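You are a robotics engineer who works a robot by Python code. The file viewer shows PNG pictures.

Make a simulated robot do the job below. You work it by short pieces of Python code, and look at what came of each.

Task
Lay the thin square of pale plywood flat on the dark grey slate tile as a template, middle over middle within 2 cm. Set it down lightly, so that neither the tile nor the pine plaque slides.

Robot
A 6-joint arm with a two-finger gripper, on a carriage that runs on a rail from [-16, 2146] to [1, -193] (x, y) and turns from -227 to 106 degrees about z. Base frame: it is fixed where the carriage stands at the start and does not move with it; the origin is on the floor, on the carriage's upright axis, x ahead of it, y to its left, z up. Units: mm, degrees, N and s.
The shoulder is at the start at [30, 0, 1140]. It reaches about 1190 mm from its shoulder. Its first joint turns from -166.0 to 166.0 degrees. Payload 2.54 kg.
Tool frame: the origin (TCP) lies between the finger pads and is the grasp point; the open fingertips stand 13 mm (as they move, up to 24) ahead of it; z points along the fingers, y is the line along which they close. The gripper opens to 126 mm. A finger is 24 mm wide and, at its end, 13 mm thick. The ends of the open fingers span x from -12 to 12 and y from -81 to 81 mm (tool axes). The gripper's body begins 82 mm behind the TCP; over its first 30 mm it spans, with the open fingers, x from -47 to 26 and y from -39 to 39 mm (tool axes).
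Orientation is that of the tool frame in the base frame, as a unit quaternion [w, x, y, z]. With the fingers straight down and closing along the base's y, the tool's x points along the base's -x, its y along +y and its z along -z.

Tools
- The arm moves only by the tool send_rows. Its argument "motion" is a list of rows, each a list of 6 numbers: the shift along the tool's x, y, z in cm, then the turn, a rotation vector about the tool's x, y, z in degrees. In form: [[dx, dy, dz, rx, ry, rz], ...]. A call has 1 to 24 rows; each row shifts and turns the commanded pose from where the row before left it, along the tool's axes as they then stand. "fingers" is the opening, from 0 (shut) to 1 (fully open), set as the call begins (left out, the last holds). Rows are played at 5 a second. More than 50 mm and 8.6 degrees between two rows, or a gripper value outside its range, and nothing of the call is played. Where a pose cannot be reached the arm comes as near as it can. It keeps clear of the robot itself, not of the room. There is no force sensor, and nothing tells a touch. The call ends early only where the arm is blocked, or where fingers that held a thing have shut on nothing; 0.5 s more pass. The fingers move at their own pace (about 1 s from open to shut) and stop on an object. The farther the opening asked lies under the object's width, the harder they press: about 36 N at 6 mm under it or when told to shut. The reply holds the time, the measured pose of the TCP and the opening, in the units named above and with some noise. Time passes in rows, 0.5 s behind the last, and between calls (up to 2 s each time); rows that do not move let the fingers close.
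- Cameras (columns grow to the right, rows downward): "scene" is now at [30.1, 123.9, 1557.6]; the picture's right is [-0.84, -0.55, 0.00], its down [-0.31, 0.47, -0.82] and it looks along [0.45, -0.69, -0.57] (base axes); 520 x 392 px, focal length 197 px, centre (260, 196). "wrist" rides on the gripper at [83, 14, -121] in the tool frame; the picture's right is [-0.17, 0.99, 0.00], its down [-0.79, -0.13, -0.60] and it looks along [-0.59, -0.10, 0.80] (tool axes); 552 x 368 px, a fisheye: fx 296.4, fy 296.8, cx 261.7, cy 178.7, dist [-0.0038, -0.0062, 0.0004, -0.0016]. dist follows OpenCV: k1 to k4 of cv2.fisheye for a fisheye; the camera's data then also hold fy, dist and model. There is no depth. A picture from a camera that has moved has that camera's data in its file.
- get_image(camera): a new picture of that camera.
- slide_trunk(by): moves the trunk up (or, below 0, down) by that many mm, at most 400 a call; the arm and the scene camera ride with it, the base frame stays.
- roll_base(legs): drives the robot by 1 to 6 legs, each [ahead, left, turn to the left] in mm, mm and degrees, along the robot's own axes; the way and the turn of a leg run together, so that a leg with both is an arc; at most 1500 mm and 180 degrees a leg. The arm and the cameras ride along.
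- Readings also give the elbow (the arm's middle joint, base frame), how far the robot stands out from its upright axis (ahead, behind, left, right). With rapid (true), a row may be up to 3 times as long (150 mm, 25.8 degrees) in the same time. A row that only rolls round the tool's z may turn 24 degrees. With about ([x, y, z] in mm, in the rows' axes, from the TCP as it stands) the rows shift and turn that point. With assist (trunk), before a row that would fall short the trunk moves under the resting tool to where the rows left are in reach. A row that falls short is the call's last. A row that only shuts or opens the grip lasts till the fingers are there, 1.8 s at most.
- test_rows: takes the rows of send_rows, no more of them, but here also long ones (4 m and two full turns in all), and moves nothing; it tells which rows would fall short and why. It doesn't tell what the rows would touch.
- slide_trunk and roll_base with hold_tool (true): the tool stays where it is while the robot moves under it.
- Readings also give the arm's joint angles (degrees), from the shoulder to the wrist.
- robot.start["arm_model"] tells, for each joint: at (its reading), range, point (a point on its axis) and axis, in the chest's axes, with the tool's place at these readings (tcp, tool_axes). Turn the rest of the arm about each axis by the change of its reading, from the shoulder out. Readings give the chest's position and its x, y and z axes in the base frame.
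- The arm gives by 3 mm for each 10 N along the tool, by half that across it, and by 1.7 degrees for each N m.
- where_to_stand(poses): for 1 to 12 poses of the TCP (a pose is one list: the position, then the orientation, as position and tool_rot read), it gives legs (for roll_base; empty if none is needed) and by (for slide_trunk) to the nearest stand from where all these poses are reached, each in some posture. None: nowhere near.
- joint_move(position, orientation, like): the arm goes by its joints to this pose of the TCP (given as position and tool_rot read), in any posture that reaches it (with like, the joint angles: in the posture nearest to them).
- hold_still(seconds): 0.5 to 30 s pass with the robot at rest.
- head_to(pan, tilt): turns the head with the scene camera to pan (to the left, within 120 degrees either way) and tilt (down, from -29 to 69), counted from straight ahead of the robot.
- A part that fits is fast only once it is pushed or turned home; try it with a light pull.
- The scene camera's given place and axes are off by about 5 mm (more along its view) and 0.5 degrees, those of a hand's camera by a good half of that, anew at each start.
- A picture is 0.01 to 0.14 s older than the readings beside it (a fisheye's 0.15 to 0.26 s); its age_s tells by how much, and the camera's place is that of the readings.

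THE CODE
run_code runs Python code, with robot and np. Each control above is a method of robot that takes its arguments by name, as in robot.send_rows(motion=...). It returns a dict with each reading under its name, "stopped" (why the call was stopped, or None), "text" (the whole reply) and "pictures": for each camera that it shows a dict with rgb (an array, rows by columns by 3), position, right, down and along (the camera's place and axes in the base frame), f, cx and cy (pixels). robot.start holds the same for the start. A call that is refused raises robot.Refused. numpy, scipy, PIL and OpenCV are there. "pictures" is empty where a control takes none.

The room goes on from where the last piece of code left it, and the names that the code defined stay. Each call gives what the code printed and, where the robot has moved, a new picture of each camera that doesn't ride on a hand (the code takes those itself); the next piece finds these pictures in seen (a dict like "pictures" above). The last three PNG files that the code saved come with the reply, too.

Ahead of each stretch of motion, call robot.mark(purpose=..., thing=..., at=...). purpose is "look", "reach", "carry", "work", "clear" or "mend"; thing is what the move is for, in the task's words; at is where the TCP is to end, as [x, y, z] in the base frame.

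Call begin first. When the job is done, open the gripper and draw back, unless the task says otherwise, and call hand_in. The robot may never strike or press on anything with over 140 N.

Request:
begin()

```text
The code runs in /workdir/runs/start0.
time: 0.0
position: [149.6, -543.1, 1118.3]
tool_rot: [0.0, 0.0, 1.0, -0.001]
finger_gap: 125.3
joint angles: [77.6, 13.8, 0.0, 122.3, 0.0, 90.0, -77.6]
elbow: [53.8, -105.1, 1573.7]
trunk travel left (down, up): [-361.0, 129.0]
robot x, y, heading: [-0.3, 1.5, 0.2]
stands out: [238.0, 238.0, 2377.0, 624.0]
chest position: [0.1, -0.5, 1141.5]
chest axes: [[1.0, 0.0, 0.0], [0.0, 1.0, 0.0], [0.0, 0.0, 1.0]]
head pan, tilt: [-56.6, 34.7]
at 0 s; pictures: scene
```

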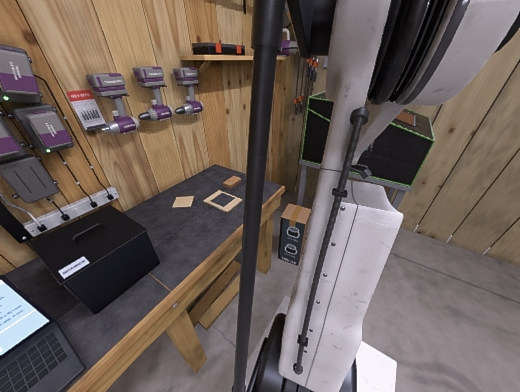

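```python
from PIL import Image
import cv2, json
s=robot.start
for k,v in s.items():
    if k!='pictures': print(k, v)
p=s['pictures']['scene']
print({k:v for k,v in p.items() if k!='rgb'})
im=Image.fromarray(p['rgb'])
im.crop((150,150,300,250)).resize((1200,800),Image.BICUBIC).save('a.png')
w=robot.get_image(camera='wrist')
print(w['text'])
pw=w['pictures']['wrist']
print({k:v for k,v in pw.items() if k!='rgb'})
Image.fromarray(pw['rgb']).resize((1104,736),Image.BICUBIC).save('w.png')
```

```text
stopped None
text time: 0.0
position: [149.6, -543.1, 1118.3]
tool_rot: [0.0, 0.0, 1.0, -0.001]
finger_gap: 125.3
joint angles: [77.6, 13.8, 0.0, 122.3, 0.0, 90.0, -77.6]
elbow: [53.8, -105.1, 1573.7]
trunk travel left (down, up): [-361.0, 129.0]
robot x, y, heading: [-0.3, 1.5, 0.2]
stands out: [238.0, 238.0, 2377.0, 624.0]
chest position: [0.1, -0.5, 1141.5]
chest axes: [[1.0, 0.0, 0.0], [0.0, 1.0, 0.0], [0.0, 0.0, 1.0]]
head pan, tilt: [-56.6, 34.7]
time 0.0
position [149.6, -543.1, 1118.3]
tool_rot [0.0, 0.0, 1.0, -0.001]
finger_gap 125.3
joint angles [77.6, 13.8, 0.0, 122.3, 0.0, 90.0, -77.6]
elbow [53.8, -105.1, 1573.7]
trunk travel left (down, up) [-361.0, 129.0]
robot x, y, heading [-0.3, 1.5, 0.2]
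stands out [238.0, 238.0, 2377.0, 624.0]
chest position [0.1, -0.5, 1141.5]
chest axes [[1.0, 0.0, 0.0], [0.0, 1.0, 0.0], [0.0, 0.0, 1.0]]
head pan, tilt [-56.6, 34.7]
arm_model {'at': [77.58, 13.84, 0.0, 122.31, 0.0, 90.0, -77.57], 'range': [[-164.0, 164.0], [-52.0, 84.0], [0.0, 0.0], [28.0, 167.0], [-164.0, 164.0], [-115.0, 115.0], [-172.0, 172.0]], 'point': [[30.0, 0.0, -178.0], [30.0, 0.0, 0.0], [36.9, -31.4, 130.3], [53.0, -104.5, 434.2], [128.1, -445.2, 213.5], [149.6, -542.9, 213.5], [149.6, -542.9, 148.5]], 'axis': [[0.0, 0.0, -1.0], [0.0, 0.0, 0.0], [0.0, 0.0, 0.0], [0.0, 0.0, 0.0], [0.2151, -0.9766, 0.0], [0.9766, 0.2151, -0.0001], [0.0, 0.0, -1.0]], 'slides': [False, False, False, False, False, False, False], 'tcp': [149.6, -542.9, -22.2], 'tool_axes': [[-1.0, 0.0001, 0.0], [0.0001, 1.0, 0.0], [0.0, 0.0, -1.0]]}
{'position': array([  30.1,  123.9, 1557.6]), 'right': array([-0.8351, -0.5501,  0.    ]), 'down': array([-0.3128,  0.475 , -0.8225]), 'along': array([ 0.4525, -0.6869, -0.5687]), 'f': 197.4, 'cx': 260.0, 'cy': 196.0, 'age_s': 0.121}
taken
{'position': array([  66.4, -530.5, 1238.9]), 'right': array([ 1.663e-01,  9.861e-01, -2.000e-04]), 'down': array([ 0.7908, -0.1333,  0.5974]), 'along': array([ 0.5891, -0.0995, -0.802 ]), 'f': 296.4, 'cx': 261.7, 'cy': 178.7, 'fy': 296.8, 'dist': array([-0.0038, -0.0062,  0.0004, -0.0016]), 'model': 'fisheye', 'age_s': 0.247}
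at 0 s; pictures: a.png, w.png
```

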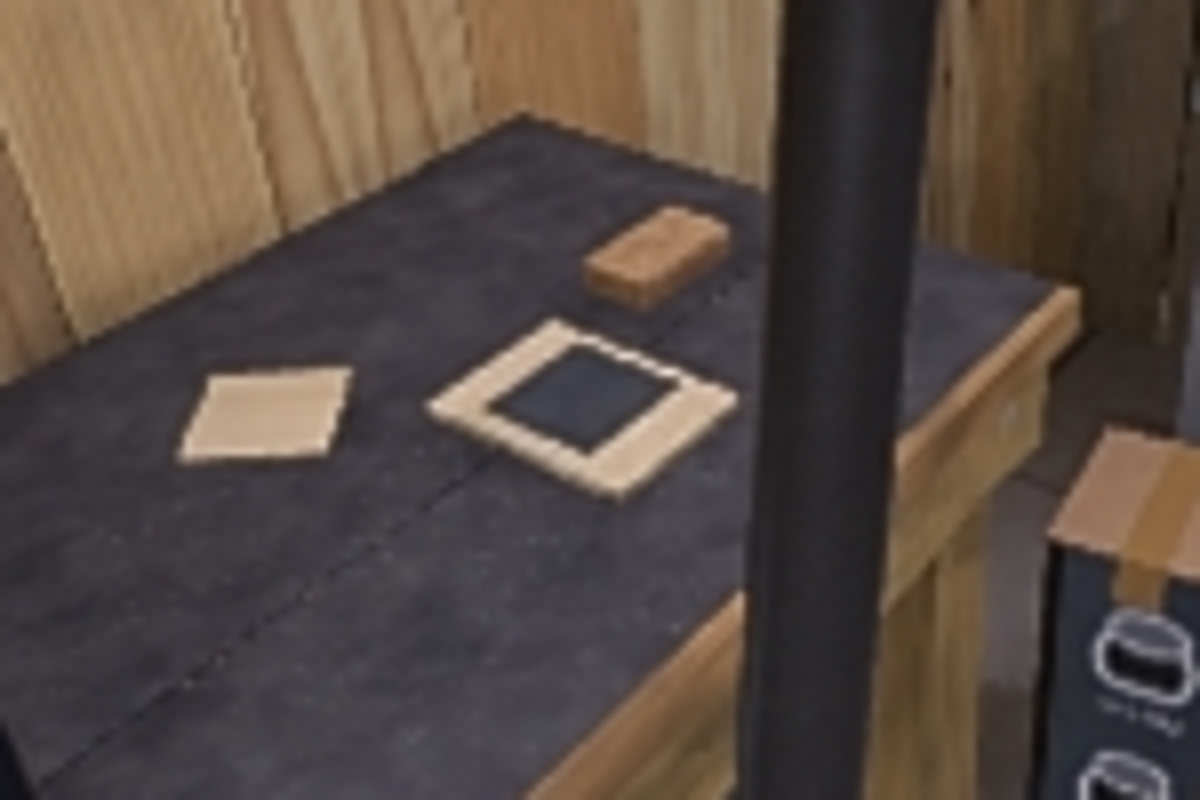

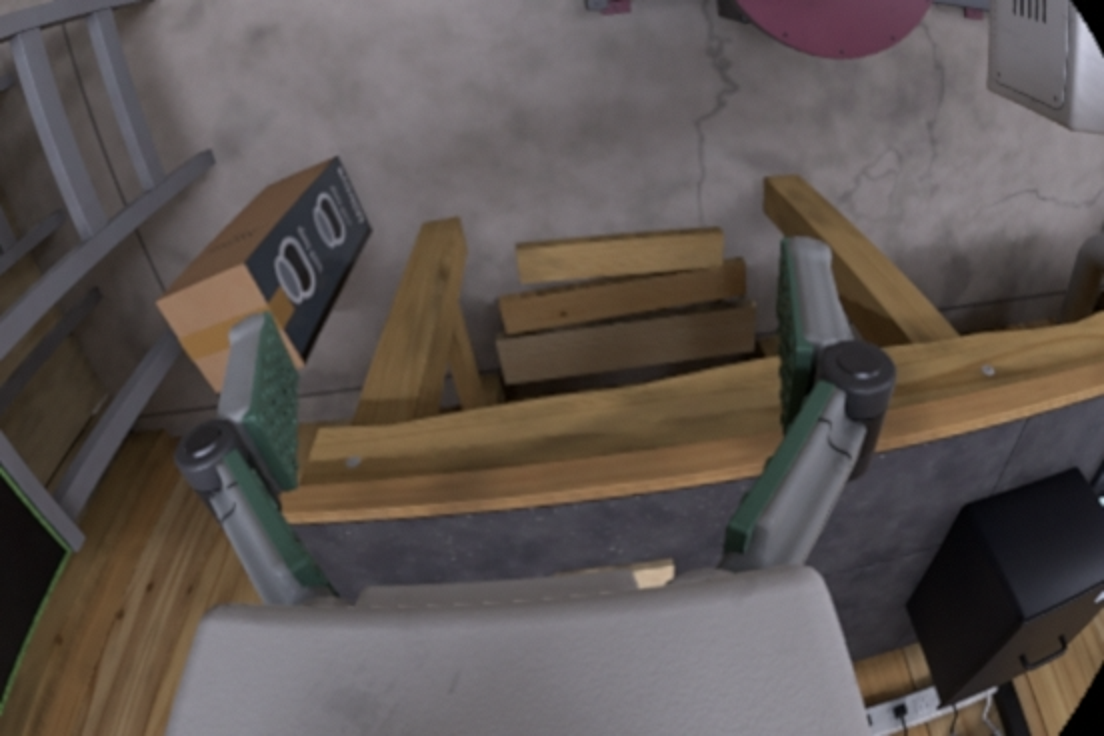

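```python
from scipy.spatial.transform import Rotation as Rot
def ray(p,u,v):
    if p.get('model')=='fisheye':
        K=np.array([[p['f'],0,p['cx']],[0,p['fy'],p['cy']],[0,0,1.]])
        x=(u-p['cx'])/p['f']; y=(v-p['cy'])/p['fy']
        td=np.hypot(x,y); t=td; k=p['dist']
        for i in range(20):
            t=td/(1+k[0]*t**2+k[1]*t**4+k[2]*t**6+k[3]*t**8)
        d=np.array([x/td*np.sin(t),y/td*np.sin(t),np.cos(t)])
    else:
        d=np.array([(u-p['cx'])/p['f'],(v-p['cy'])/p['f'],1.])
    r=d[0]*np.array(p['right'])+d[1]*np.array(p['down'])+d[2]*np.array(p['along'])
    return np.array(p['position']),r/np.linalg.norm(r)
def proj(p,X):
    X=np.array(X,float)-np.array(p['position'])
    x,y,z=X@np.array(p['right']),X@np.array(p['down']),X@np.array(p['along'])
    if p.get('model')=='fisheye':
        r=np.hypot(x,y); t=np.arctan2(r,z); k=p['dist']
        td=t*(1+k[0]*t**2+k[1]*t**4+k[2]*t**6+k[3]*t**8)
        return np.stack([p['cx']+p['f']*td*x/r,p['cy']+p['fy']*td*y/r],-1)
    return np.stack([p['cx']+p['f']*x/z,p['cy']+p['f']*y/z],-1)
def onz(p,u,v,z):
    o,r=ray(p,u,v); return o+r*(z-o[2])/r[2]
def tri(obs):
    A=np.zeros((3,3));b=np.zeros(3);L=[]
    for p,u,v in obs:
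        o,r=ray(p,u,v);M=np.eye(3)-np.outer(r,r);A+=M;b+=M@o;L.append((o,M))
    X=np.linalg.solve(A,b)
    return X,[np.linalg.norm(M@(X-o)) for o,M in L]
np.set_printoptions(precision=1,suppress=True)
ps=p
c=lambda x,y:(150+x/8-0.5,150+y/8-0.5)
print(tri([(ps,*c(1078,289)),(pw,281/2,494/2)]))
print(tri([(ps,*c(1060,285)),(pw,289/2,524/2)]))
print(tri([(ps,*c(620,492)),(pw,672/2,562/2)]))
print(tri([(ps,*c(1008,417)),(pw,353/2,462/2)]))
print(tri([(ps,175.5,305),(pw,988/2,371/2)]))
for z in (800,850,900):
    print(z)
    for n,pts in dict(ply=[(208,374),(353,367),(328,455),(178,461)],tile=[(575,345),(682,383),(588,455),(488,408)],plq=[(553,319),(738,396),(620,492),(426,404)]).items():
        P=np.array([onz(ps,*c(*q),z) for q in pts])
        print(n,P.mean(0),np.linalg.norm(P-np.roll(P,1,0),axis=1),P[:,:2].tolist().__repr__()[:0]); print(P[:,:2].T)
Image.fromarray(ps['rgb']).resize((1560,1176),Image.BICUBIC).save('a.png')
```

```text
(array([ 490.4, -867.8,  871.6]), [np.float64(16.995609520531655), np.float64(16.995609520531584)])
(array([ 506.2, -858. ,  887.2]), [np.float64(6.228843773523745), np.float64(6.228843773523808)])
(array([ 625.7, -462.4,  890.8]), [np.float64(3.92675205626209), np.float64(3.9267520562622313)])
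(array([ 520.6, -808.4,  783.7]), [np.float64(3.3378705262529453), np.float64(3.337870526253079)])
(array([513.2, -19.4, 786.2]), [np.float64(2.1542762498983503), np.float64(2.1542762498984844)])
800
ply [1019.8 -466.9  800. ] [120.5 119.7 122.7 115. ] 
[[1106.6 1012.8  934.  1025.6]
 [-475.6 -549.8 -455.8 -386.3]]
tile [ 820.5 -625.3  800. ] [108.4 114.  116.9 110.8] 
[[ 878.7  764.9  763.8  874.5]
 [-678.4 -684.9 -568.  -570.1]]
plq [ 817.8 -621.9  800. ] [152.6 209.1 148.9 208.7] 
[[ 923.4  714.4  712.2  921. ]
 [-698.7 -695.8 -546.9 -546.2]]
850
ply [ 954.4 -427.9  850. ] [112.6 111.8 114.6 107.4] 
[[1035.6  947.9  874.3  959.9]
 [-436.  -505.4 -417.6 -352.6]]
tile [ 768.3 -575.9  850. ] [101.3 106.5 109.2 103.5] 
[[ 822.7  716.4  715.3  818.8]
 [-625.5 -631.5 -522.3 -524.3]]
plq [ 765.8 -572.7  850. ] [142.5 195.3 139.1 195. ] 
[[ 864.5  669.2  667.2  862.2]
 [-644.4 -641.7 -502.6 -501.9]]
900
ply [ 889.1 -388.9  900. ] [104.6 103.9 106.5  99.9] 
[[ 964.5  883.1  814.7  894.2]
 [-396.4 -460.9 -379.3 -319. ]]
tile [ 716.1 -526.4  900. ] [ 94.1  98.9 101.5  96.2] 
[[ 766.7  667.9  666.9  763.1]
 [-572.5 -578.1 -476.6 -478.5]]
plq [ 713.8 -523.4  900. ] [132.4 181.5 129.3 181.2] 
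[[ 805.5  624.1  622.2  803.4]
 [-590.1 -587.6 -458.3 -457.7]]
at 0 s; pictures: a.png
```

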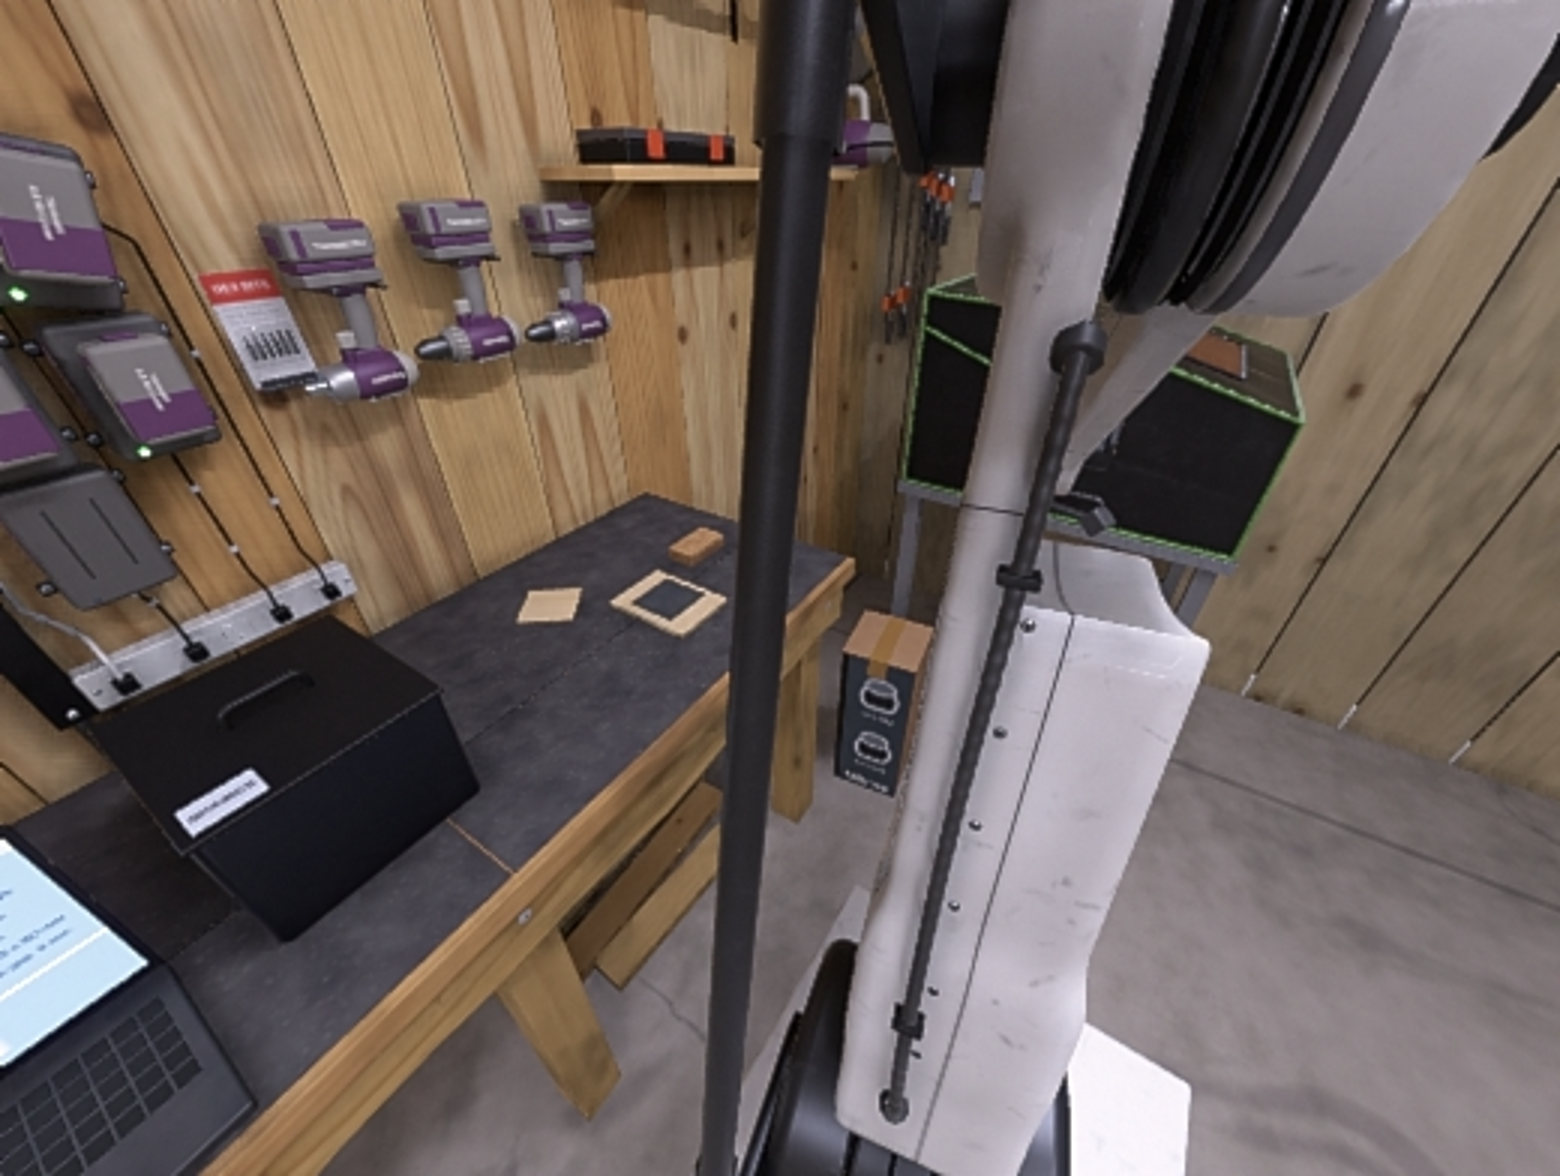

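```python
def Rdown(yaw):
    return Rot.from_euler('z',yaw,degrees=True)*Rot.from_matrix(np.diag([-1.,1,-1]))
def q_of(R):
    x,y,z,w=R.as_quat(); return [float(w),float(x),float(y),float(z)]
def R_of(q): return Rot.from_quat([q[1],q[2],q[3],q[0]])
for yaw in (39,-51):
    r=robot.where_to_stand(poses=[[915,-405,895]+q_of(Rdown(yaw)),[915,-405,990]+q_of(Rdown(yaw)),[725,-535,910]+q_of(Rdown(0)),[725,-535,1030]+q_of(Rdown(0))])
    print(r['text'])
for n,(u,v) in dict(box1=(478,790),box2=(285,940),wallcorner=(645,493),wall2=(375,635),block=(690,567),edge=(515,872)).items():
    print(n,onz(ps,u/3,v/3,880))
print('box top',tri([(ps,443/3,690/3),(pw,968/2,505/2)]))
print('stand',tri([(ps,900/3,482/3),(pw,80/2,545/2)]))
```

```text
legs: [[1.5, -196.7, 0.0], [0.0, 0.0, -15.0]]
by: 0.0
legs: [[1.5, -196.7, 0.0], [0.0, 0.0, -15.0]]
by: 0.0
box1 [645.8 -71.1 880. ]
box2 [648.1 159.3 880. ]
wallcorner [1105.3 -865.4  880. ]
wall2 [1097.6 -167.9  880. ]
block [ 771.7 -654.9  880. ]
edge [505.8 -25.9 880. ]
box top (array([662.9, -91.6, 955.2]), [np.float64(69.01636213717958), np.float64(69.01636213717951)])
stand (array([  572.9, -1287.1,   874.7]), [np.float64(8.801785504363043), np.float64(8.801785504363144)])
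at 0 s; pictures: scene
```

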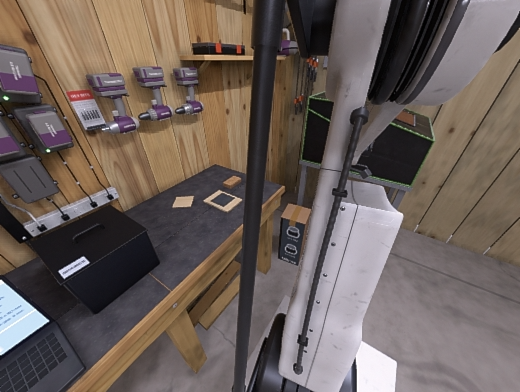

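```python
def row_between(p0,R0,p1,R1):
    return list(R0.inv().apply(np.array(p1,float)-np.array(p0,float))/10)+list((R0.inv()*R1).as_rotvec(degrees=True))
p0=np.array(s['position']);R0=R_of(s['tool_rot'])
for tgt in ([915,-405,895],[915,-405+190,895],[915,-405+190,1000],[935,-405+190,895],[955,-405+190,895],[975,-405+190,895]):
    r=robot.test_rows(motion=[[float(x) for x in row_between(p0,R0,tgt,Rdown(39))]])
    print(tgt,r['text'])
```

```text
[915, -405, 895] would fall short: row 1 (row 1: joint 2 at its end (1 is at the shoulder); short by 25.0 mm and 1.0 degrees; no clear posture reaches the last pose from here; it does with the tool turned by [-23.0, -19.0, 0.0] degrees about the base axes; with assist the robot looks for a place from which the rows are in reach)
[915, -215, 895] every row is in reach
[915, -215, 1000] every row is in reach
[935, -215, 895] every row is in reach
[955, -215, 895] every row is in reach
[975, -215, 895] would fall short: row 1 (row 1: joint 2 at its end (1 is at the shoulder); short by 19.0 mm and 1.0 degrees; no clear posture reaches the last pose from here; it does with the tool turned by [-23.0, -19.0, 0.0] degrees about the base axes; with assist the robot looks for a place from which the rows are in reach)
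at 0 s; pictures: scene
```

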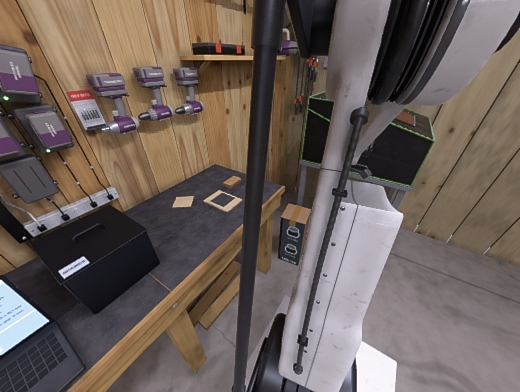

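```python
robot.mark(purpose="reach",thing="thin square of pale plywood",at=[151,-733,1118])
r=robot.roll_base(legs=[[1.0,-190,0]])
print(r['text'])
```

```text
time: 2.2
position: [152.0, -734.6, 1118.2]
tool_rot: [0.0, -0.002, 1.0, -0.001]
finger_gap: 125.3
joint angles: [77.6, 13.8, 0.0, 122.3, 0.0, 90.0, -77.6]
elbow: [55.5, -297.9, 1574.5]
trunk travel left (down, up): [-361.0, 129.0]
robot x, y, heading: [1.9, -190.6, 0.4]
stands out: [238.0, 238.0, 2569.0, 624.0]
chest position: [2.0, -192.2, 1140.1]
chest axes: [[1.0, 0.003, 0.0003], [-0.003, 1.0, 0.0], [-0.0003, 0.0, 1.0]]
head pan, tilt: [-56.6, 34.7]
at 2 s; pictures: scene
```

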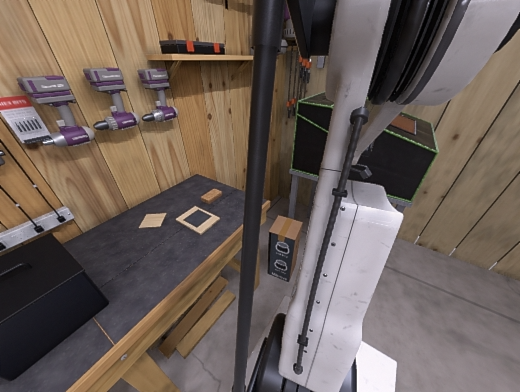

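```python
def grab(cam,n=6):
    L=[robot.get_image(camera=cam)['pictures'][cam] for i in range(n)]
    p=dict(L[-1]); p['rgb']=np.mean([l['rgb'].astype(float) for l in L],0)
    for k in ('position','right','down','along'): p[k]=np.mean([l[k] for l in L],0)
    p['spread']=np.std([l['position'] for l in L],0)
    return p
def show(p,name,box=None,k=2):
    im=Image.fromarray(np.clip(p['rgb'],0,255).astype(np.uint8))
    if box: im=im.crop(box)
    im.resize((int(im.width*k),int(im.height*k)),Image.BICUBIC).save(name)
ps2=grab('scene'); pw2=grab('wrist')
print(ps2['spread'],pw2['spread'])
show(ps2,'a.png',(120,170,240,250),10); show(pw2,'w.png')
```

```text
[0. 0. 0.] [0. 0. 0.]
at 2 s; pictures: a.png, w.png
```

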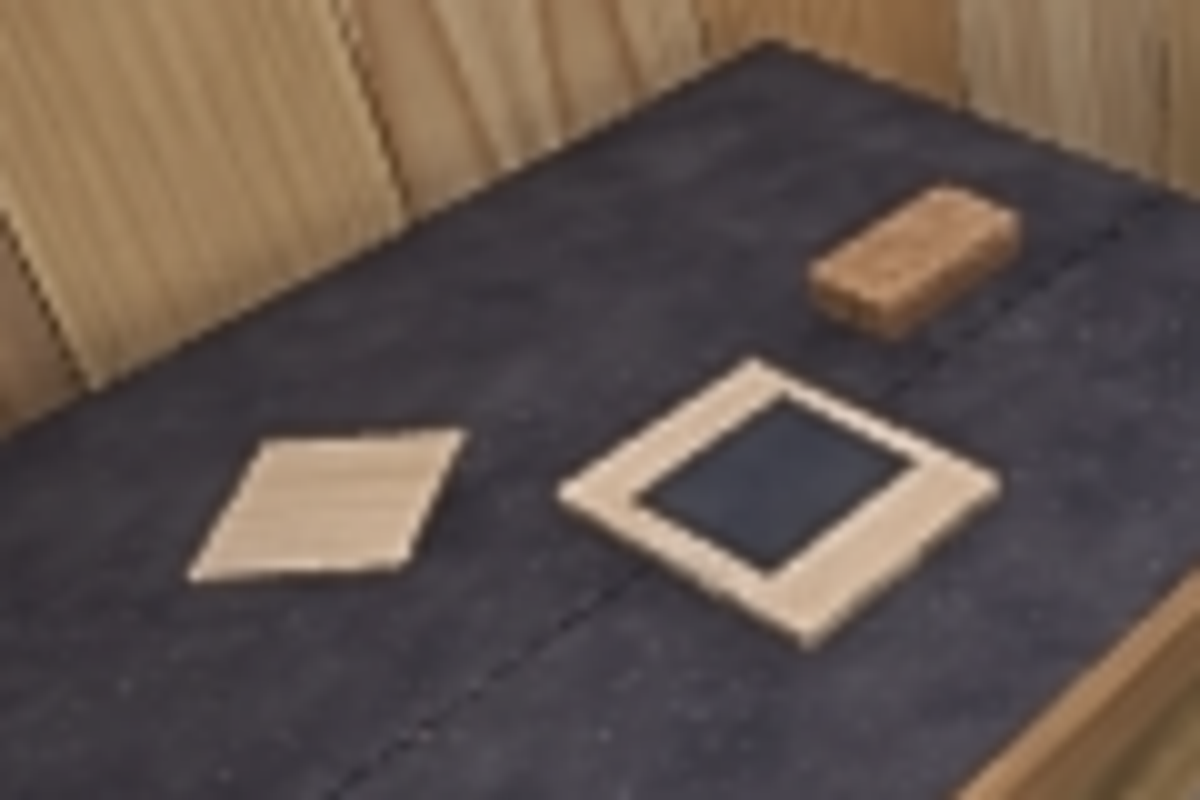

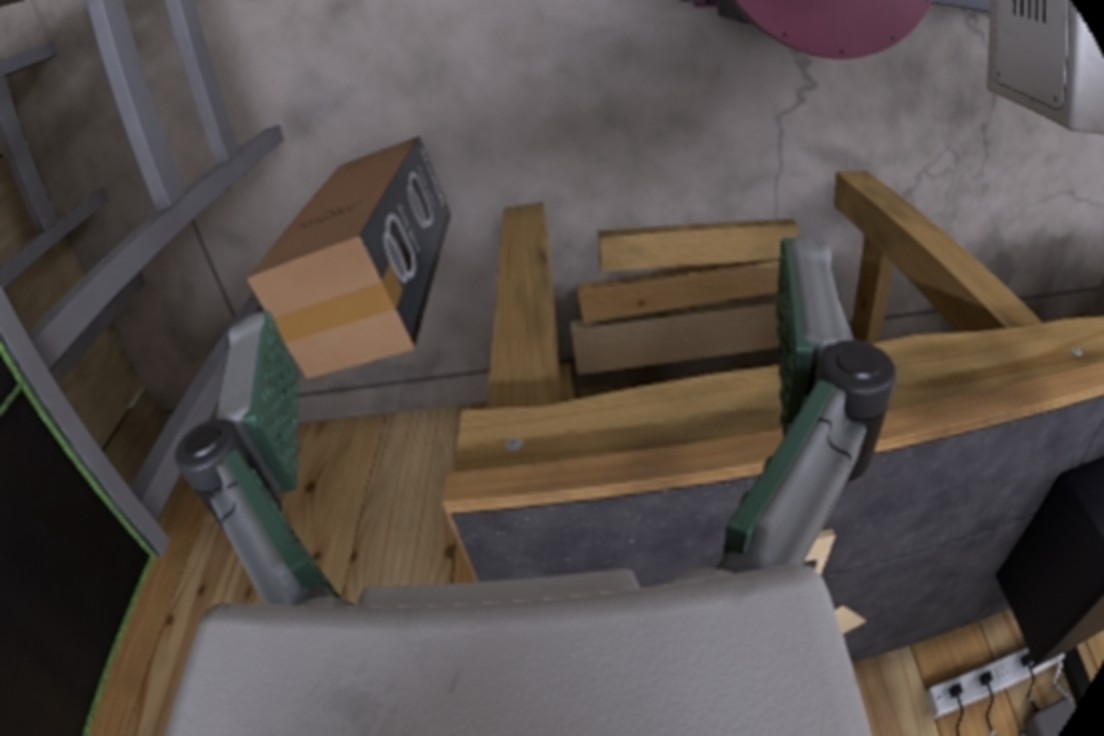

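```python
c2=lambda x,y:(120+x/10-0.5,170+y/10-0.5)
A=dict(ply=[(208,374),(353,367),(328,455),(178,461)],tile=[(575,345),(682,383),(588,455),(488,408)],plq=[(553,319),(738,396),(620,492),(426,404)])
B=dict(ply=[(262,440),(468,429),(407,567),(187,580)],tile=[(790,395),(918,461),(767,575),(633,502)],plq=[(752,357),(1002,481),(808,643),(555,490)])
for n in A:
    for a,b in zip(A[n],B[n]):
        X,e=tri([(ps,*c(*a)),(ps2,*c2(*b))]); print(n,X,np.array(e))
print(tri([(ps,*c(620,492)),(ps2,*c2(808,643)),(pw,672/2,562/2),(pw2,834/2,533/2)]))
print(tri([(ps,*c(178,461)),(ps2,*c2(187,580)),(pw2,866/2,620/2)]))
```

```text
ply [ 983.3 -407.   886.2] [0.5 0.5]
ply [ 901.3 -473.6  885.4] [0.5 0.5]
ply [ 835.  -392.3  883. ] [0. 0.]
ply [ 903.2 -323.6  893. ] [0.1 0.1]
tile [ 790.4 -595.8  877.1] [1.3 1.3]
tile [ 662.2 -572.1  905.3] [0.4 0.4]
tile [ 664.5 -474.5  902.2] [0.2 0.2]
tile [ 749.3 -467.2  912.2] [0.2 0.2]
plq [ 800.2 -585.1  904.7] [0.2 0.2]
plq [ 629.7 -595.8  891.4] [1.5 1.5]
plq [ 616.9 -454.8  902.5] [2.3 2.3]
plq [ 809.  -462.1  894.9] [0.2 0.2]
(array([ 624.1, -461.2,  891.5]), [np.float64(4.649671324408148), np.float64(0.6341081549344225), np.float64(3.4283063993047613), np.float64(1.2389502303416364)])
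(array([ 910.1, -326.4,  887.2]), [np.float64(0.9730112265581412), np.float64(0.7414002236273701), np.float64(0.8662225628286777)])
at 2 s; pictures: none, as the robot has not moved
```

```python
from scipy.spatial.transform import Slerp
last=r
def rows_of(poses):
    return [[float(x) for x in row_between(a[0],a[1],b[0],b[1])] for a,b in zip(poses[:-1],poses[1:])]
def ease(n,ramp=2):
    w=np.array([min(1,(i+1)/(ramp+1),(n-i)/(ramp+1)) for i in range(n)]); return np.r_[0,np.cumsum(w)/w.sum()].clip(0,1)
def line(p0,R0,p1,R1,n,ramp=2):
    sl=Slerp([0,1],Rot.concatenate([R0,R1])); p0=np.array(p0,float);p1=np.array(p1,float)
    return [(p0+(p1-p0)*t,sl(t)) for t in ease(n,ramp)]
def cur(): return np.array(last['position']),R_of(last['tool_rot'])
def go(p1,R1,n,ramp=2,**kw):
    global last
    last=robot.send_rows(motion=rows_of(line(*cur(),p1,R1,n,ramp)),**kw)
    print({k:last[k] for k in ('time','stopped','position','tool_rot','finger_gap','joint angles','chest position')})
rows=rows_of(line(*cur(),[690,-500,1030],Rdown(22),15))
t=robot.test_rows(motion=rows)['text'];print(t)
if t.startswith('every'):
    robot.mark(purpose="reach",thing="thin square of pale plywood",at=[909,-402,903])
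    go([690,-500,1030],Rdown(22),15)
    pw3=grab('wrist'); show(pw3,'w.png',k=2.5)
```

```text
every row is in reach
{'time': 5.6, 'stopped': None, 'position': [691.1, -501.9, 1029.6], 'tool_rot': [0.0, -0.187, 0.982, 0.002], 'finger_gap': 124.3, 'joint angles': [25.3, 39.0, 0.0, 122.5, 0.2, 90.2, -46.8], 'chest position': [2.4, -192.4, 1140.1]}
at 6 s; pictures: scene, w.png
```

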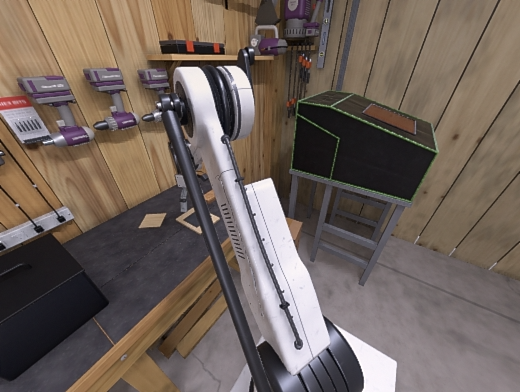

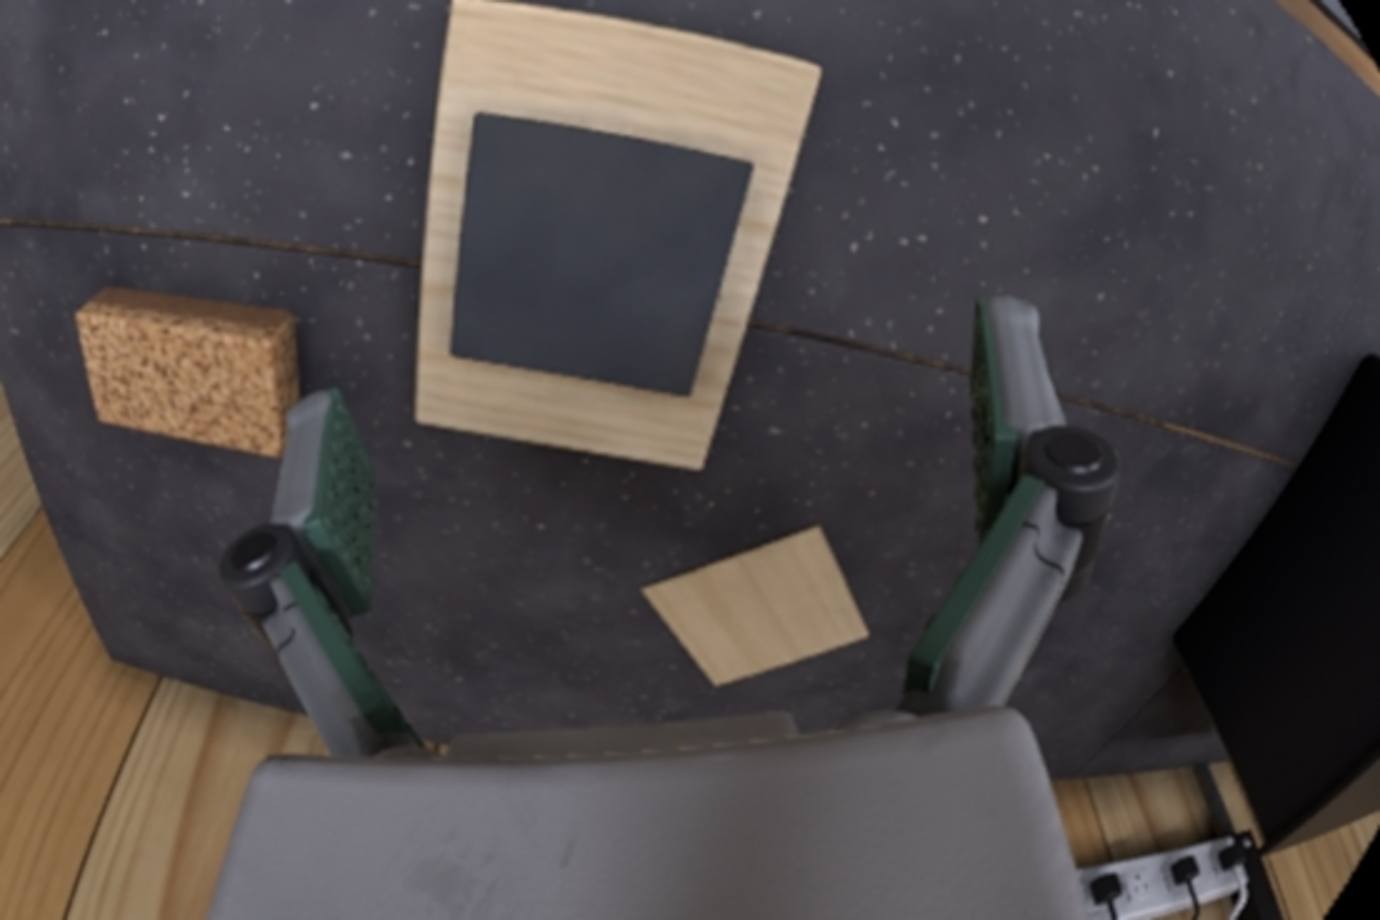

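```python
from scipy.ndimage import map_coordinates
def edge_pts(p,a,b,t0=0.1,t1=0.9,n=40,h=4):
    o,ra=ray(p,*a);_,rb=ray(p,*b)
    g=p['rgb'][...,0].astype(float)
    out=[]
    for t in np.linspace(t0,t1,n):
        q=proj(p,o+100*(ra*(1-t)+rb*t)); q2=proj(p,o+100*(ra*(1-t-.01)+rb*(t+.01)))
        d=(q2-q)/np.linalg.norm(q2-q); nn=np.array([-d[1],d[0]])
        ss=np.arange(-h,h+.01,.1); P=q+ss[:,None]*nn
        v=map_coordinates(g,[P[:,1],P[:,0]],order=1,mode='nearest')
        gr=np.abs(np.gradient(v)); i=gr.argmax(); m=(np.abs(ss-ss[i])<2.2); w=np.clip(gr-0.15*gr[i],0,None)*m
        out.append(q+nn*(w@ss)/w.sum())
    return np.array(out)
def plane_n(p,pts):
    Rr=np.array([ray(p,*q)[1] for q in pts])
    for it in range(3):
        n=np.linalg.svd(Rr)[2][-1]; e=np.abs(Rr@n); Rr=Rr[e<max(2.5*e.std(),np.percentile(e,80))]
    return n
def quad(p,cs):
    cs=[np.array(x,float) for x in cs]
    for it in range(2):
        N=[plane_n(p,edge_pts(p,cs[i],cs[(i+1)%4])) for i in range(4)]
        new=[]
        for i in range(4):
            d=np.cross(N[i-1],N[i]); d*=np.sign(d@p['along']); new.append(proj(p,p['position']+100*d/np.linalg.norm(d)))
        cs=new
    return np.array(cs)
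def desc(P):
    E=np.roll(P,-1,0)-P
    return 'c',P.mean(0),'len',np.linalg.norm(E,axis=1),'ang',np.degrees(np.arctan2(E[:,1],E[:,0]))%90
k=lambda L,s=2.5:[(x/s-.5,y/s-.5) for x,y in L]
ply3=quad(pw3,k([(716,686),(642,589),(819,527),(869,635)]))
tile3=quad(pw3,k([(450,355),(475,112),(755,162),(692,396)]))
plq3=quad(pw3,k([(415,421),(452,-2),(821,67),(702,469)]))
plyS1=quad(ps,[c(*a) for a in A['ply']]);plyS2=quad(ps2,[c2(*a) for a in B['ply']])
P=np.array([tri([(ps,*plyS1[i]),(ps2,*plyS2[i]),(pw3,*ply3[i])])[0] for i in range(4)]);print(P,desc(P))
P=np.array([tri([(ps,*c(*A['tile'][i])),(ps2,*c2(*B['tile'][i])),(pw3,*tile3[i])])[0] for i in range(4)]);print(P,desc(P))
P=np.array([tri([(ps,*c(*A['plq'][i])),(ps2,*c2(*B['plq'][i])),(pw3,*plq3[i])])[0] for i in range(4)]);print(P,desc(P))
for z in (875,880,885,890): print(z,desc(np.array([onz(pw3,*q,z) for q in ply3])))
```

```text
[[ 972.1 -403.4  889.1]
 [ 889.2 -466.4  893.7]
 [ 830.3 -389.1  888.4]
 [ 910.6 -325.8  888. ]] ('c', array([ 900.6, -396.2,  889.8]), 'len', array([104.3,  97.4, 102.3,  99.1]), 'ang', array([37.2, 37.3, 38.2, 38.4]))
[[ 760.5 -570.   904.5]
 [ 662.4 -570.2  906.2]
 [ 663.9 -473.3  903.5]
 [ 759.1 -473.1  904.7]] ('c', array([ 711.5, -521.7,  904.7]), 'len', array([98.1, 97. , 95.2, 97. ]), 'ang', array([ 0.1, 89.1,  0.1,  0.8]))
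[[ 792.5 -579.5  910.6]
 [ 624.2 -586.7  898.8]
 [ 624.3 -459.1  895.7]
 [ 800.6 -457.3  901.1]] ('c', array([ 710.4, -520.7,  901.6]), 'len', array([168.9, 127.6, 176.4, 122.8]), 'ang', array([ 2.4, 90. ,  0.6, 86.2]))
875 ('c', array([ 914.4, -390.3,  875. ]), 'len', array([104.4, 103.4, 104.7, 103.5]), 'ang', array([38.5, 38.9, 38.6, 38.7]))
880 ('c', array([ 908.8, -392.6,  880. ]), 'len', array([102.5, 101.6, 102.8, 101.6]), 'ang', array([38.5, 38.9, 38.6, 38.7]))
885 ('c', array([ 903.3, -395. ,  885. ]), 'len', array([100.6,  99.7, 100.9,  99.8]), 'ang', array([38.5, 38.9, 38.6, 38.7]))
890 ('c', array([ 897.8, -397.3,  890. ]), 'len', array([98.7, 97.8, 99. , 97.9]), 'ang', array([38.5, 38.9, 38.6, 38.7]))
at 6 s; pictures: none, as the robot has not moved
```

```python
robot.mark(purpose="reach",thing="thin square of pale plywood",at=[900,-396,903])
go([900,-396,945],Rdown(38.6),8)
pw4=grab('wrist'); show(pw4,'w.png',k=2.5)
print({k:v for k,v in pw4.items() if k!='rgb'})
```

```text
{'time': 7.7, 'stopped': None, 'position': [900.1, -392.4, 945.5], 'tool_rot': [-0.003, -0.334, 0.943, -0.002], 'finger_gap': 124.3, 'joint angles': [13.1, 65.3, 0.0, 110.9, -0.2, 90.2, -52.0], 'chest position': [2.4, -192.4, 1140.1]}
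{'position': array([ 826.2, -435.1, 1066. ]), 'right': array([-0.5,  0.9, -0. ]), 'down': array([0.7, 0.4, 0.6]), 'along': array([ 0.5,  0.3, -0.8]), 'f': 296.4, 'cx': 261.7, 'cy': 178.7, 'fy': 296.8, 'dist': array([-0., -0.,  0., -0.]), 'model': 'fisheye', 'age_s': 0.248, 'spread': array([0., 0., 0.])}
at 8 s; pictures: scene, w.png
```

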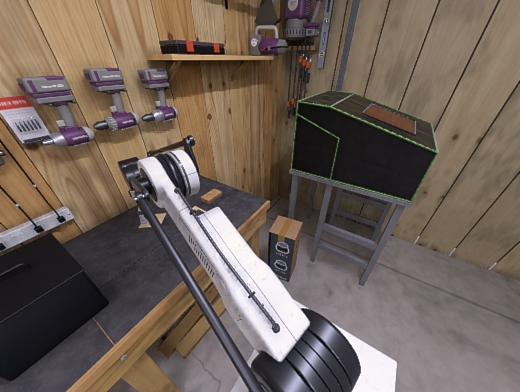

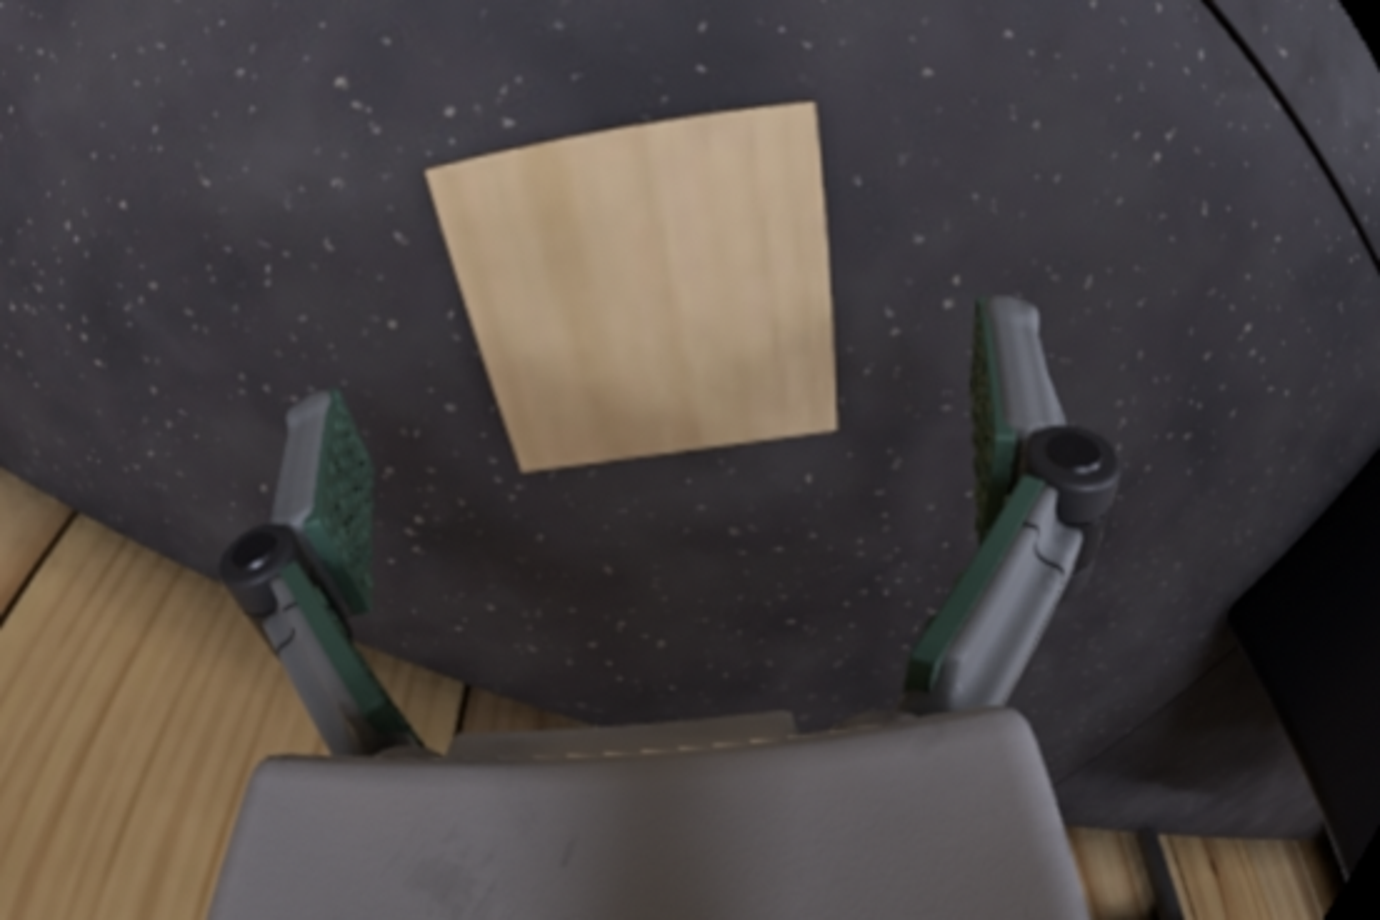

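```python
ply4=quad(pw4,k([(523,472),(425,170),(815,101),(837,430)]))
res=[tri([(pw3,*ply3[i]),(pw4,*ply4[i])]) for i in range(4)]
P=np.array([x[0] for x in res]);print(P,desc(P),np.array([x[1] for x in res]))
def ortho(p,z,x0,x1,y0,y1,st=0.5,ch=None):
    xs=np.arange(x0,x1,st);ys=np.arange(y0,y1,st)
    X,Y=np.meshgrid(xs,ys); uv=proj(p,np.stack([X,Y,np.full_like(X,z)],-1))
    return cv2.remap(p['rgb'].astype(np.float32),uv[...,0].astype(np.float32),uv[...,1].astype(np.float32),cv2.INTER_CUBIC)
def hp(im):
    g=im.mean(-1); return cv2.GaussianBlur(g,(0,0),2)-cv2.GaussianBlur(g,(0,0),8)
def match(pa,pb,z,box,m=8):
    x0,x1,y0,y1=box
    a=hp(ortho(pa,z,x0-m,x1+m,y0-m,y1+m)); b=hp(ortho(pb,z,x0,x1,y0,y1))
    r=cv2.matchTemplate(a,b,cv2.TM_CCOEFF_NORMED); _,mx,_,(i,j)=cv2.minMaxLoc(r)
    sub=lambda l,c_,r_:0.5*(l-r_)/(l-2*c_+r_)
    if 0<i<r.shape[1]-1 and 0<j<r.shape[0]-1:
        ii=i+sub(*r[j,i-1:i+2]); jj=j+sub(*r[j-1:j+2,i])
    else: ii,jj=i,j
    d=np.array([ii*.5-m,jj*.5-m,0]); C=np.array([(x0+x1)/2,(y0+y1)/2,z])
    X,e=tri([(pa,*proj(pa,C+d)),(pb,*proj(pb,C))])
    return round(mx,2),d[:2],X,round(e[0],2)
for box in [(780,830,-360,-310),(820,860,-340,-300),(920,970,-510,-470),(880,920,-530,-480),(960,1000,-480,-440),(835,860,-490,-455),(780,815,-400,-360)]:
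    print(box,match(pw3,pw4,885,box))
a=ortho(pw3,885,740,1050,-580,-260);b=ortho(pw4,885,740,1050,-580,-260)
Image.fromarray(np.clip(np.hstack([a,b])*1.3,0,255).astype(np.uint8)).save('o.png')
show(pw4,'f1.png',(80,140,180,260),8);show(pw4,'f2.png',(360,105,460,225),8)
```

```text
[[ 970.  -402.8  887.4]
 [ 895.8 -464.5  884.1]
 [ 832.8 -387.4  884.8]
 [ 907.7 -327.   888.3]] ('c', array([ 901.6, -395.4,  886.2]), 'len', array([96.6, 99.6, 96.4, 98.1]), 'ang', array([39.7, 39.3, 38.9, 39.4])) [[0.9 0.9]
 [0.5 0.5]
 [0.1 0.1]
 [0.1 0.1]]
(780, 830, -360, -310) (0.32, array([-1.4, -0.8]), array([ 804.9, -334.3,  883.3]), np.float64(0.24))
(820, 860, -340, -300) (0.3, array([-0.6, -0.9]), array([ 840.1, -320. ,  884.4]), np.float64(0.35))
(920, 970, -510, -470) (0.77, array([-1.6, -2.9]), array([ 948.6, -492. ,  880.3]), np.float64(0.64))
(880, 920, -530, -480) (0.83, array([-2.1, -2.3]), array([ 901.9, -506.9,  881. ]), np.float64(0.34))
(960, 1000, -480, -440) (0.32, array([-7.6, -6.2]), array([ 994.4, -462.6,  868.6]), np.float64(0.44))
(835, 860, -490, -455) (0.32, array([ 6.2, -1. ]), array([ 847.6, -473. ,  890.4]), np.float64(1.71))
(780, 815, -400, -360) (0.13, array([1.9, 5.5]), array([ 797.3, -378.6,  888.1]), np.float64(2.27))
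at 8 s; pictures: o.png, f1.png, f2.png
```

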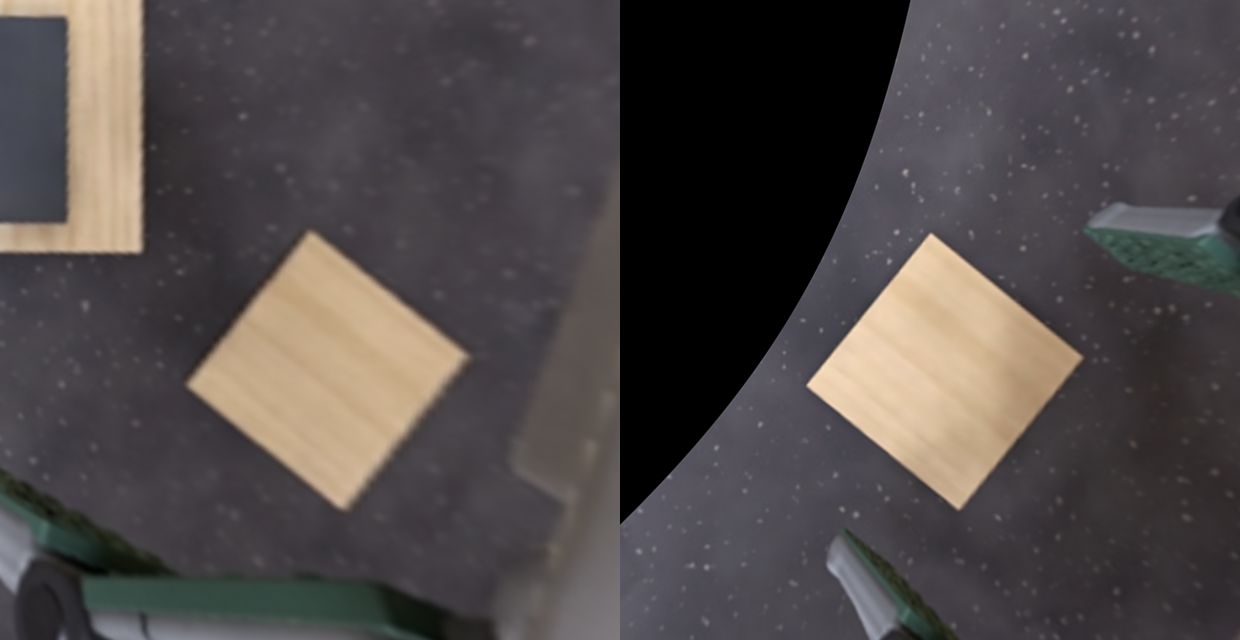

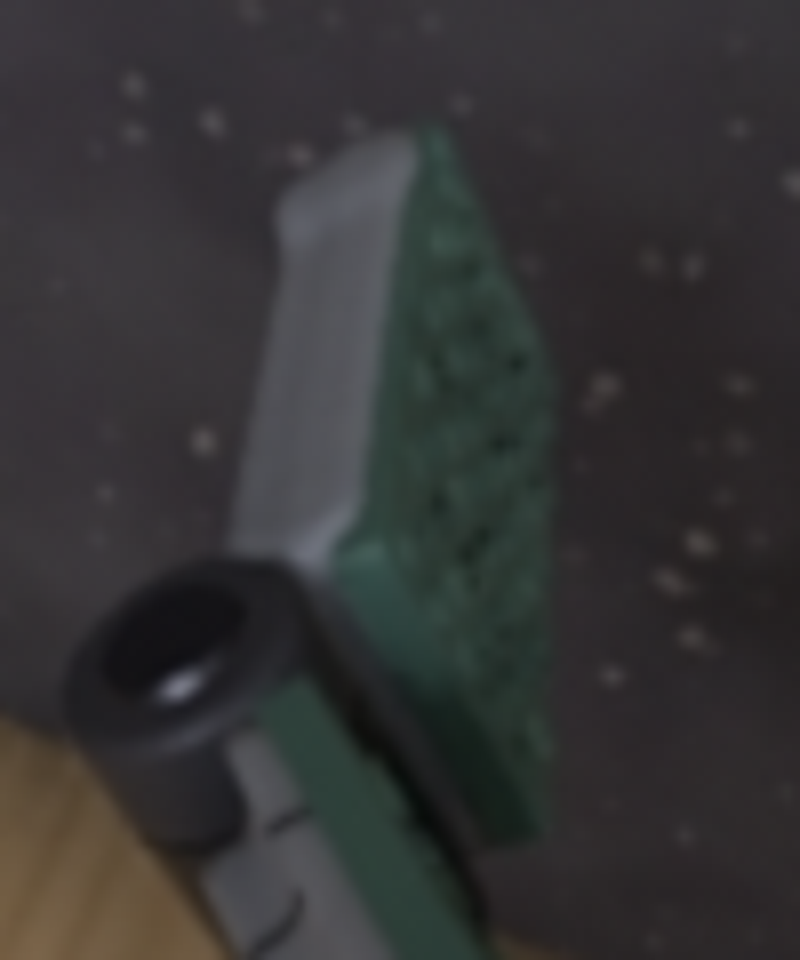

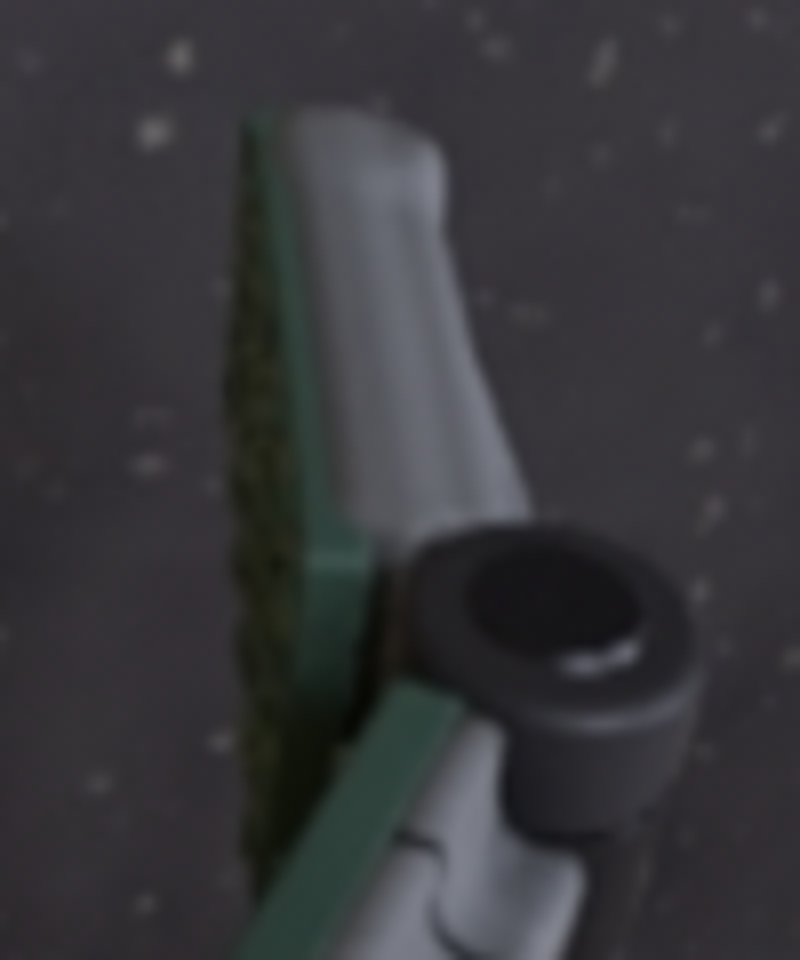

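```python
pT,RT=cur()
def in_tool(p,pT,RT):
    q=dict(p); q['position']=RT.inv().apply(p['position']-pT)
    for kk in ('right','down','along'): q[kk]=RT.inv().apply(p[kk])
    return q
ct=in_tool(pw4,pT,RT)
np.set_printoptions(precision=3,suppress=True)
print(ct['position'],ct['right'],ct['down'],ct['along'])
ct0=in_tool(pw,np.array(s['position']),R_of(s['tool_rot']));print(ct0['position'],ct0['right'],ct0['down'],ct0['along'])
np.set_printoptions(precision=2,suppress=True)
def onax(p,u,v,ax,val):
    o,r=ray(p,u,v); return o+r*(val-o[ax])/r[ax]
f1=lambda x,y:(80+x/8-.5,140+y/8-.5); f2=lambda x,y:(360+x/8-.5,105+y/8-.5)
def pair(ct,a,b,gap):
    o,ra=ray(ct,*a);_,rb=ray(ct,*b)
    t=np.linalg.lstsq(np.c_[-ra,rb],np.array([0,gap,0]),rcond=None)[0]
    return o+ra*t[0],o+rb*t[1]
print('tip near',pair(ct,f1(442,128),f2(246,112),124.3))
print('tip far',pair(ct,f1(555,360),f2(224,385),124.3))
print('pad top near',pair(ct,f1(385,545),f2(305,555),124.3))
print('knuckle',onax(ct,*f1(175,642),0,14),onax(ct,*f2(555,608),0,14))
for z in (883,885,887): print(z,desc(np.array([onz(pw4,*q,z) for q in ply4])))
```

```text
[  85.142   13.121 -119.931] [-0.165  0.986 -0.001] [-0.79  -0.133 -0.598] [-0.59  -0.098  0.801]
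[  83.2     12.359 -120.625] [-0.166  0.986 -0.002] [-0.791 -0.134 -0.597] [-0.589 -0.098  0.802]
tip near (array([ 23.16, -61.27,  -2.24]), array([22.91, 63.03, -2.37]))
tip far (array([  4.05, -61.22,  -1.47]), array([ 3.68, 63.08, -1.73]))
pad top near (array([  7.49, -64.58, -23.14]), array([  7.  ,  59.72, -23.54]))
knuckle [ 14.   -70.05 -37.59] [ 14.    66.66 -38.97]
883 ('c', array([ 903., -394.,  883.]), 'len', array([99.64, 99.82, 99.94, 99.86]), 'ang', array([39.23, 39.21, 39.25, 39.04]))
885 ('c', array([ 902.16, -394.45,  885.  ]), 'len', array([98.55, 98.73, 98.84, 98.77]), 'ang', array([39.23, 39.21, 39.25, 39.04]))
887 ('c', array([ 901.32, -394.9 ,  887.  ]), 'len', array([97.47, 97.64, 97.75, 97.68]), 'ang', array([39.23, 39.21, 39.25, 39.04]))
at 8 s; pictures: none, as the robot has not moved
```

```python
g=robot.get_image(camera='wrist'); print({k_:v for k_,v in g.items() if k_!='pictures'})
pw5=grab('wrist'); print(pw5['position'],pw4['position'],pw5['along']*100,pw4['along']*100)
ply5=quad(pw5,ply4); print(ply5-ply4)
for n,q in dict(Ltn=f1(442,128),Ltop=f1(385,545),Rtn=f2(246,112),Rtop=f2(305,555)).items(): print(n,onax(ct0,*q,0,12),onax(ct0,*q,2,13))
for n,q in dict(Ltf=f1(555,360),Ltopf=f1(545,835),Rtf=f2(224,385)).items(): print(n,onax(ct0,*q,0,-12),onax(ct0,*q,2,13))
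print(in_tool(pw2,np.array(r['position']),R_of(r['tool_rot']))['position'],in_tool(pw3,np.array([691.1, -501.9, 1029.6]),R_of([0.0, -0.187, 0.982, 0.002]))['position'])
```

```text
{'stopped': None, 'text': 'taken', 'taken': ''}
[ 826.2 -435.1 1066. ] [ 826.2 -435.1 1066. ] [ 51.66  29.09 -80.53] [ 51.66  29.09 -80.53]
[[ 0.01  0.  ]
 [-0.   -0.01]
 [ 0.02  0.01]
 [-0.04 -0.  ]]
Ltn [ 12.   -73.43  15.29] [ 13.2  -71.99  13.  ]
Ltop [ 12.   -59.14 -31.46] [-23.5  -94.78  13.  ]
Rtn [12.   69.52 14.03] [12.54 69.09 13.  ]
Rtop [ 12.    54.8  -32.71] [-25.02  76.87  13.  ]
Ltf [-12.   -75.22  19.08] [ -7.86 -71.41  13.  ]
Ltopf [-12.   -59.92 -31.4 ] [-59.37 -95.88  13.  ]
Rtf [-12.    70.75  17.67] [-8.79 68.78 13.  ]
[  82.05   13.09 -120.73] [  82.34   13.37 -121.01]
at 8 s; pictures: none, as the robot has not moved
```

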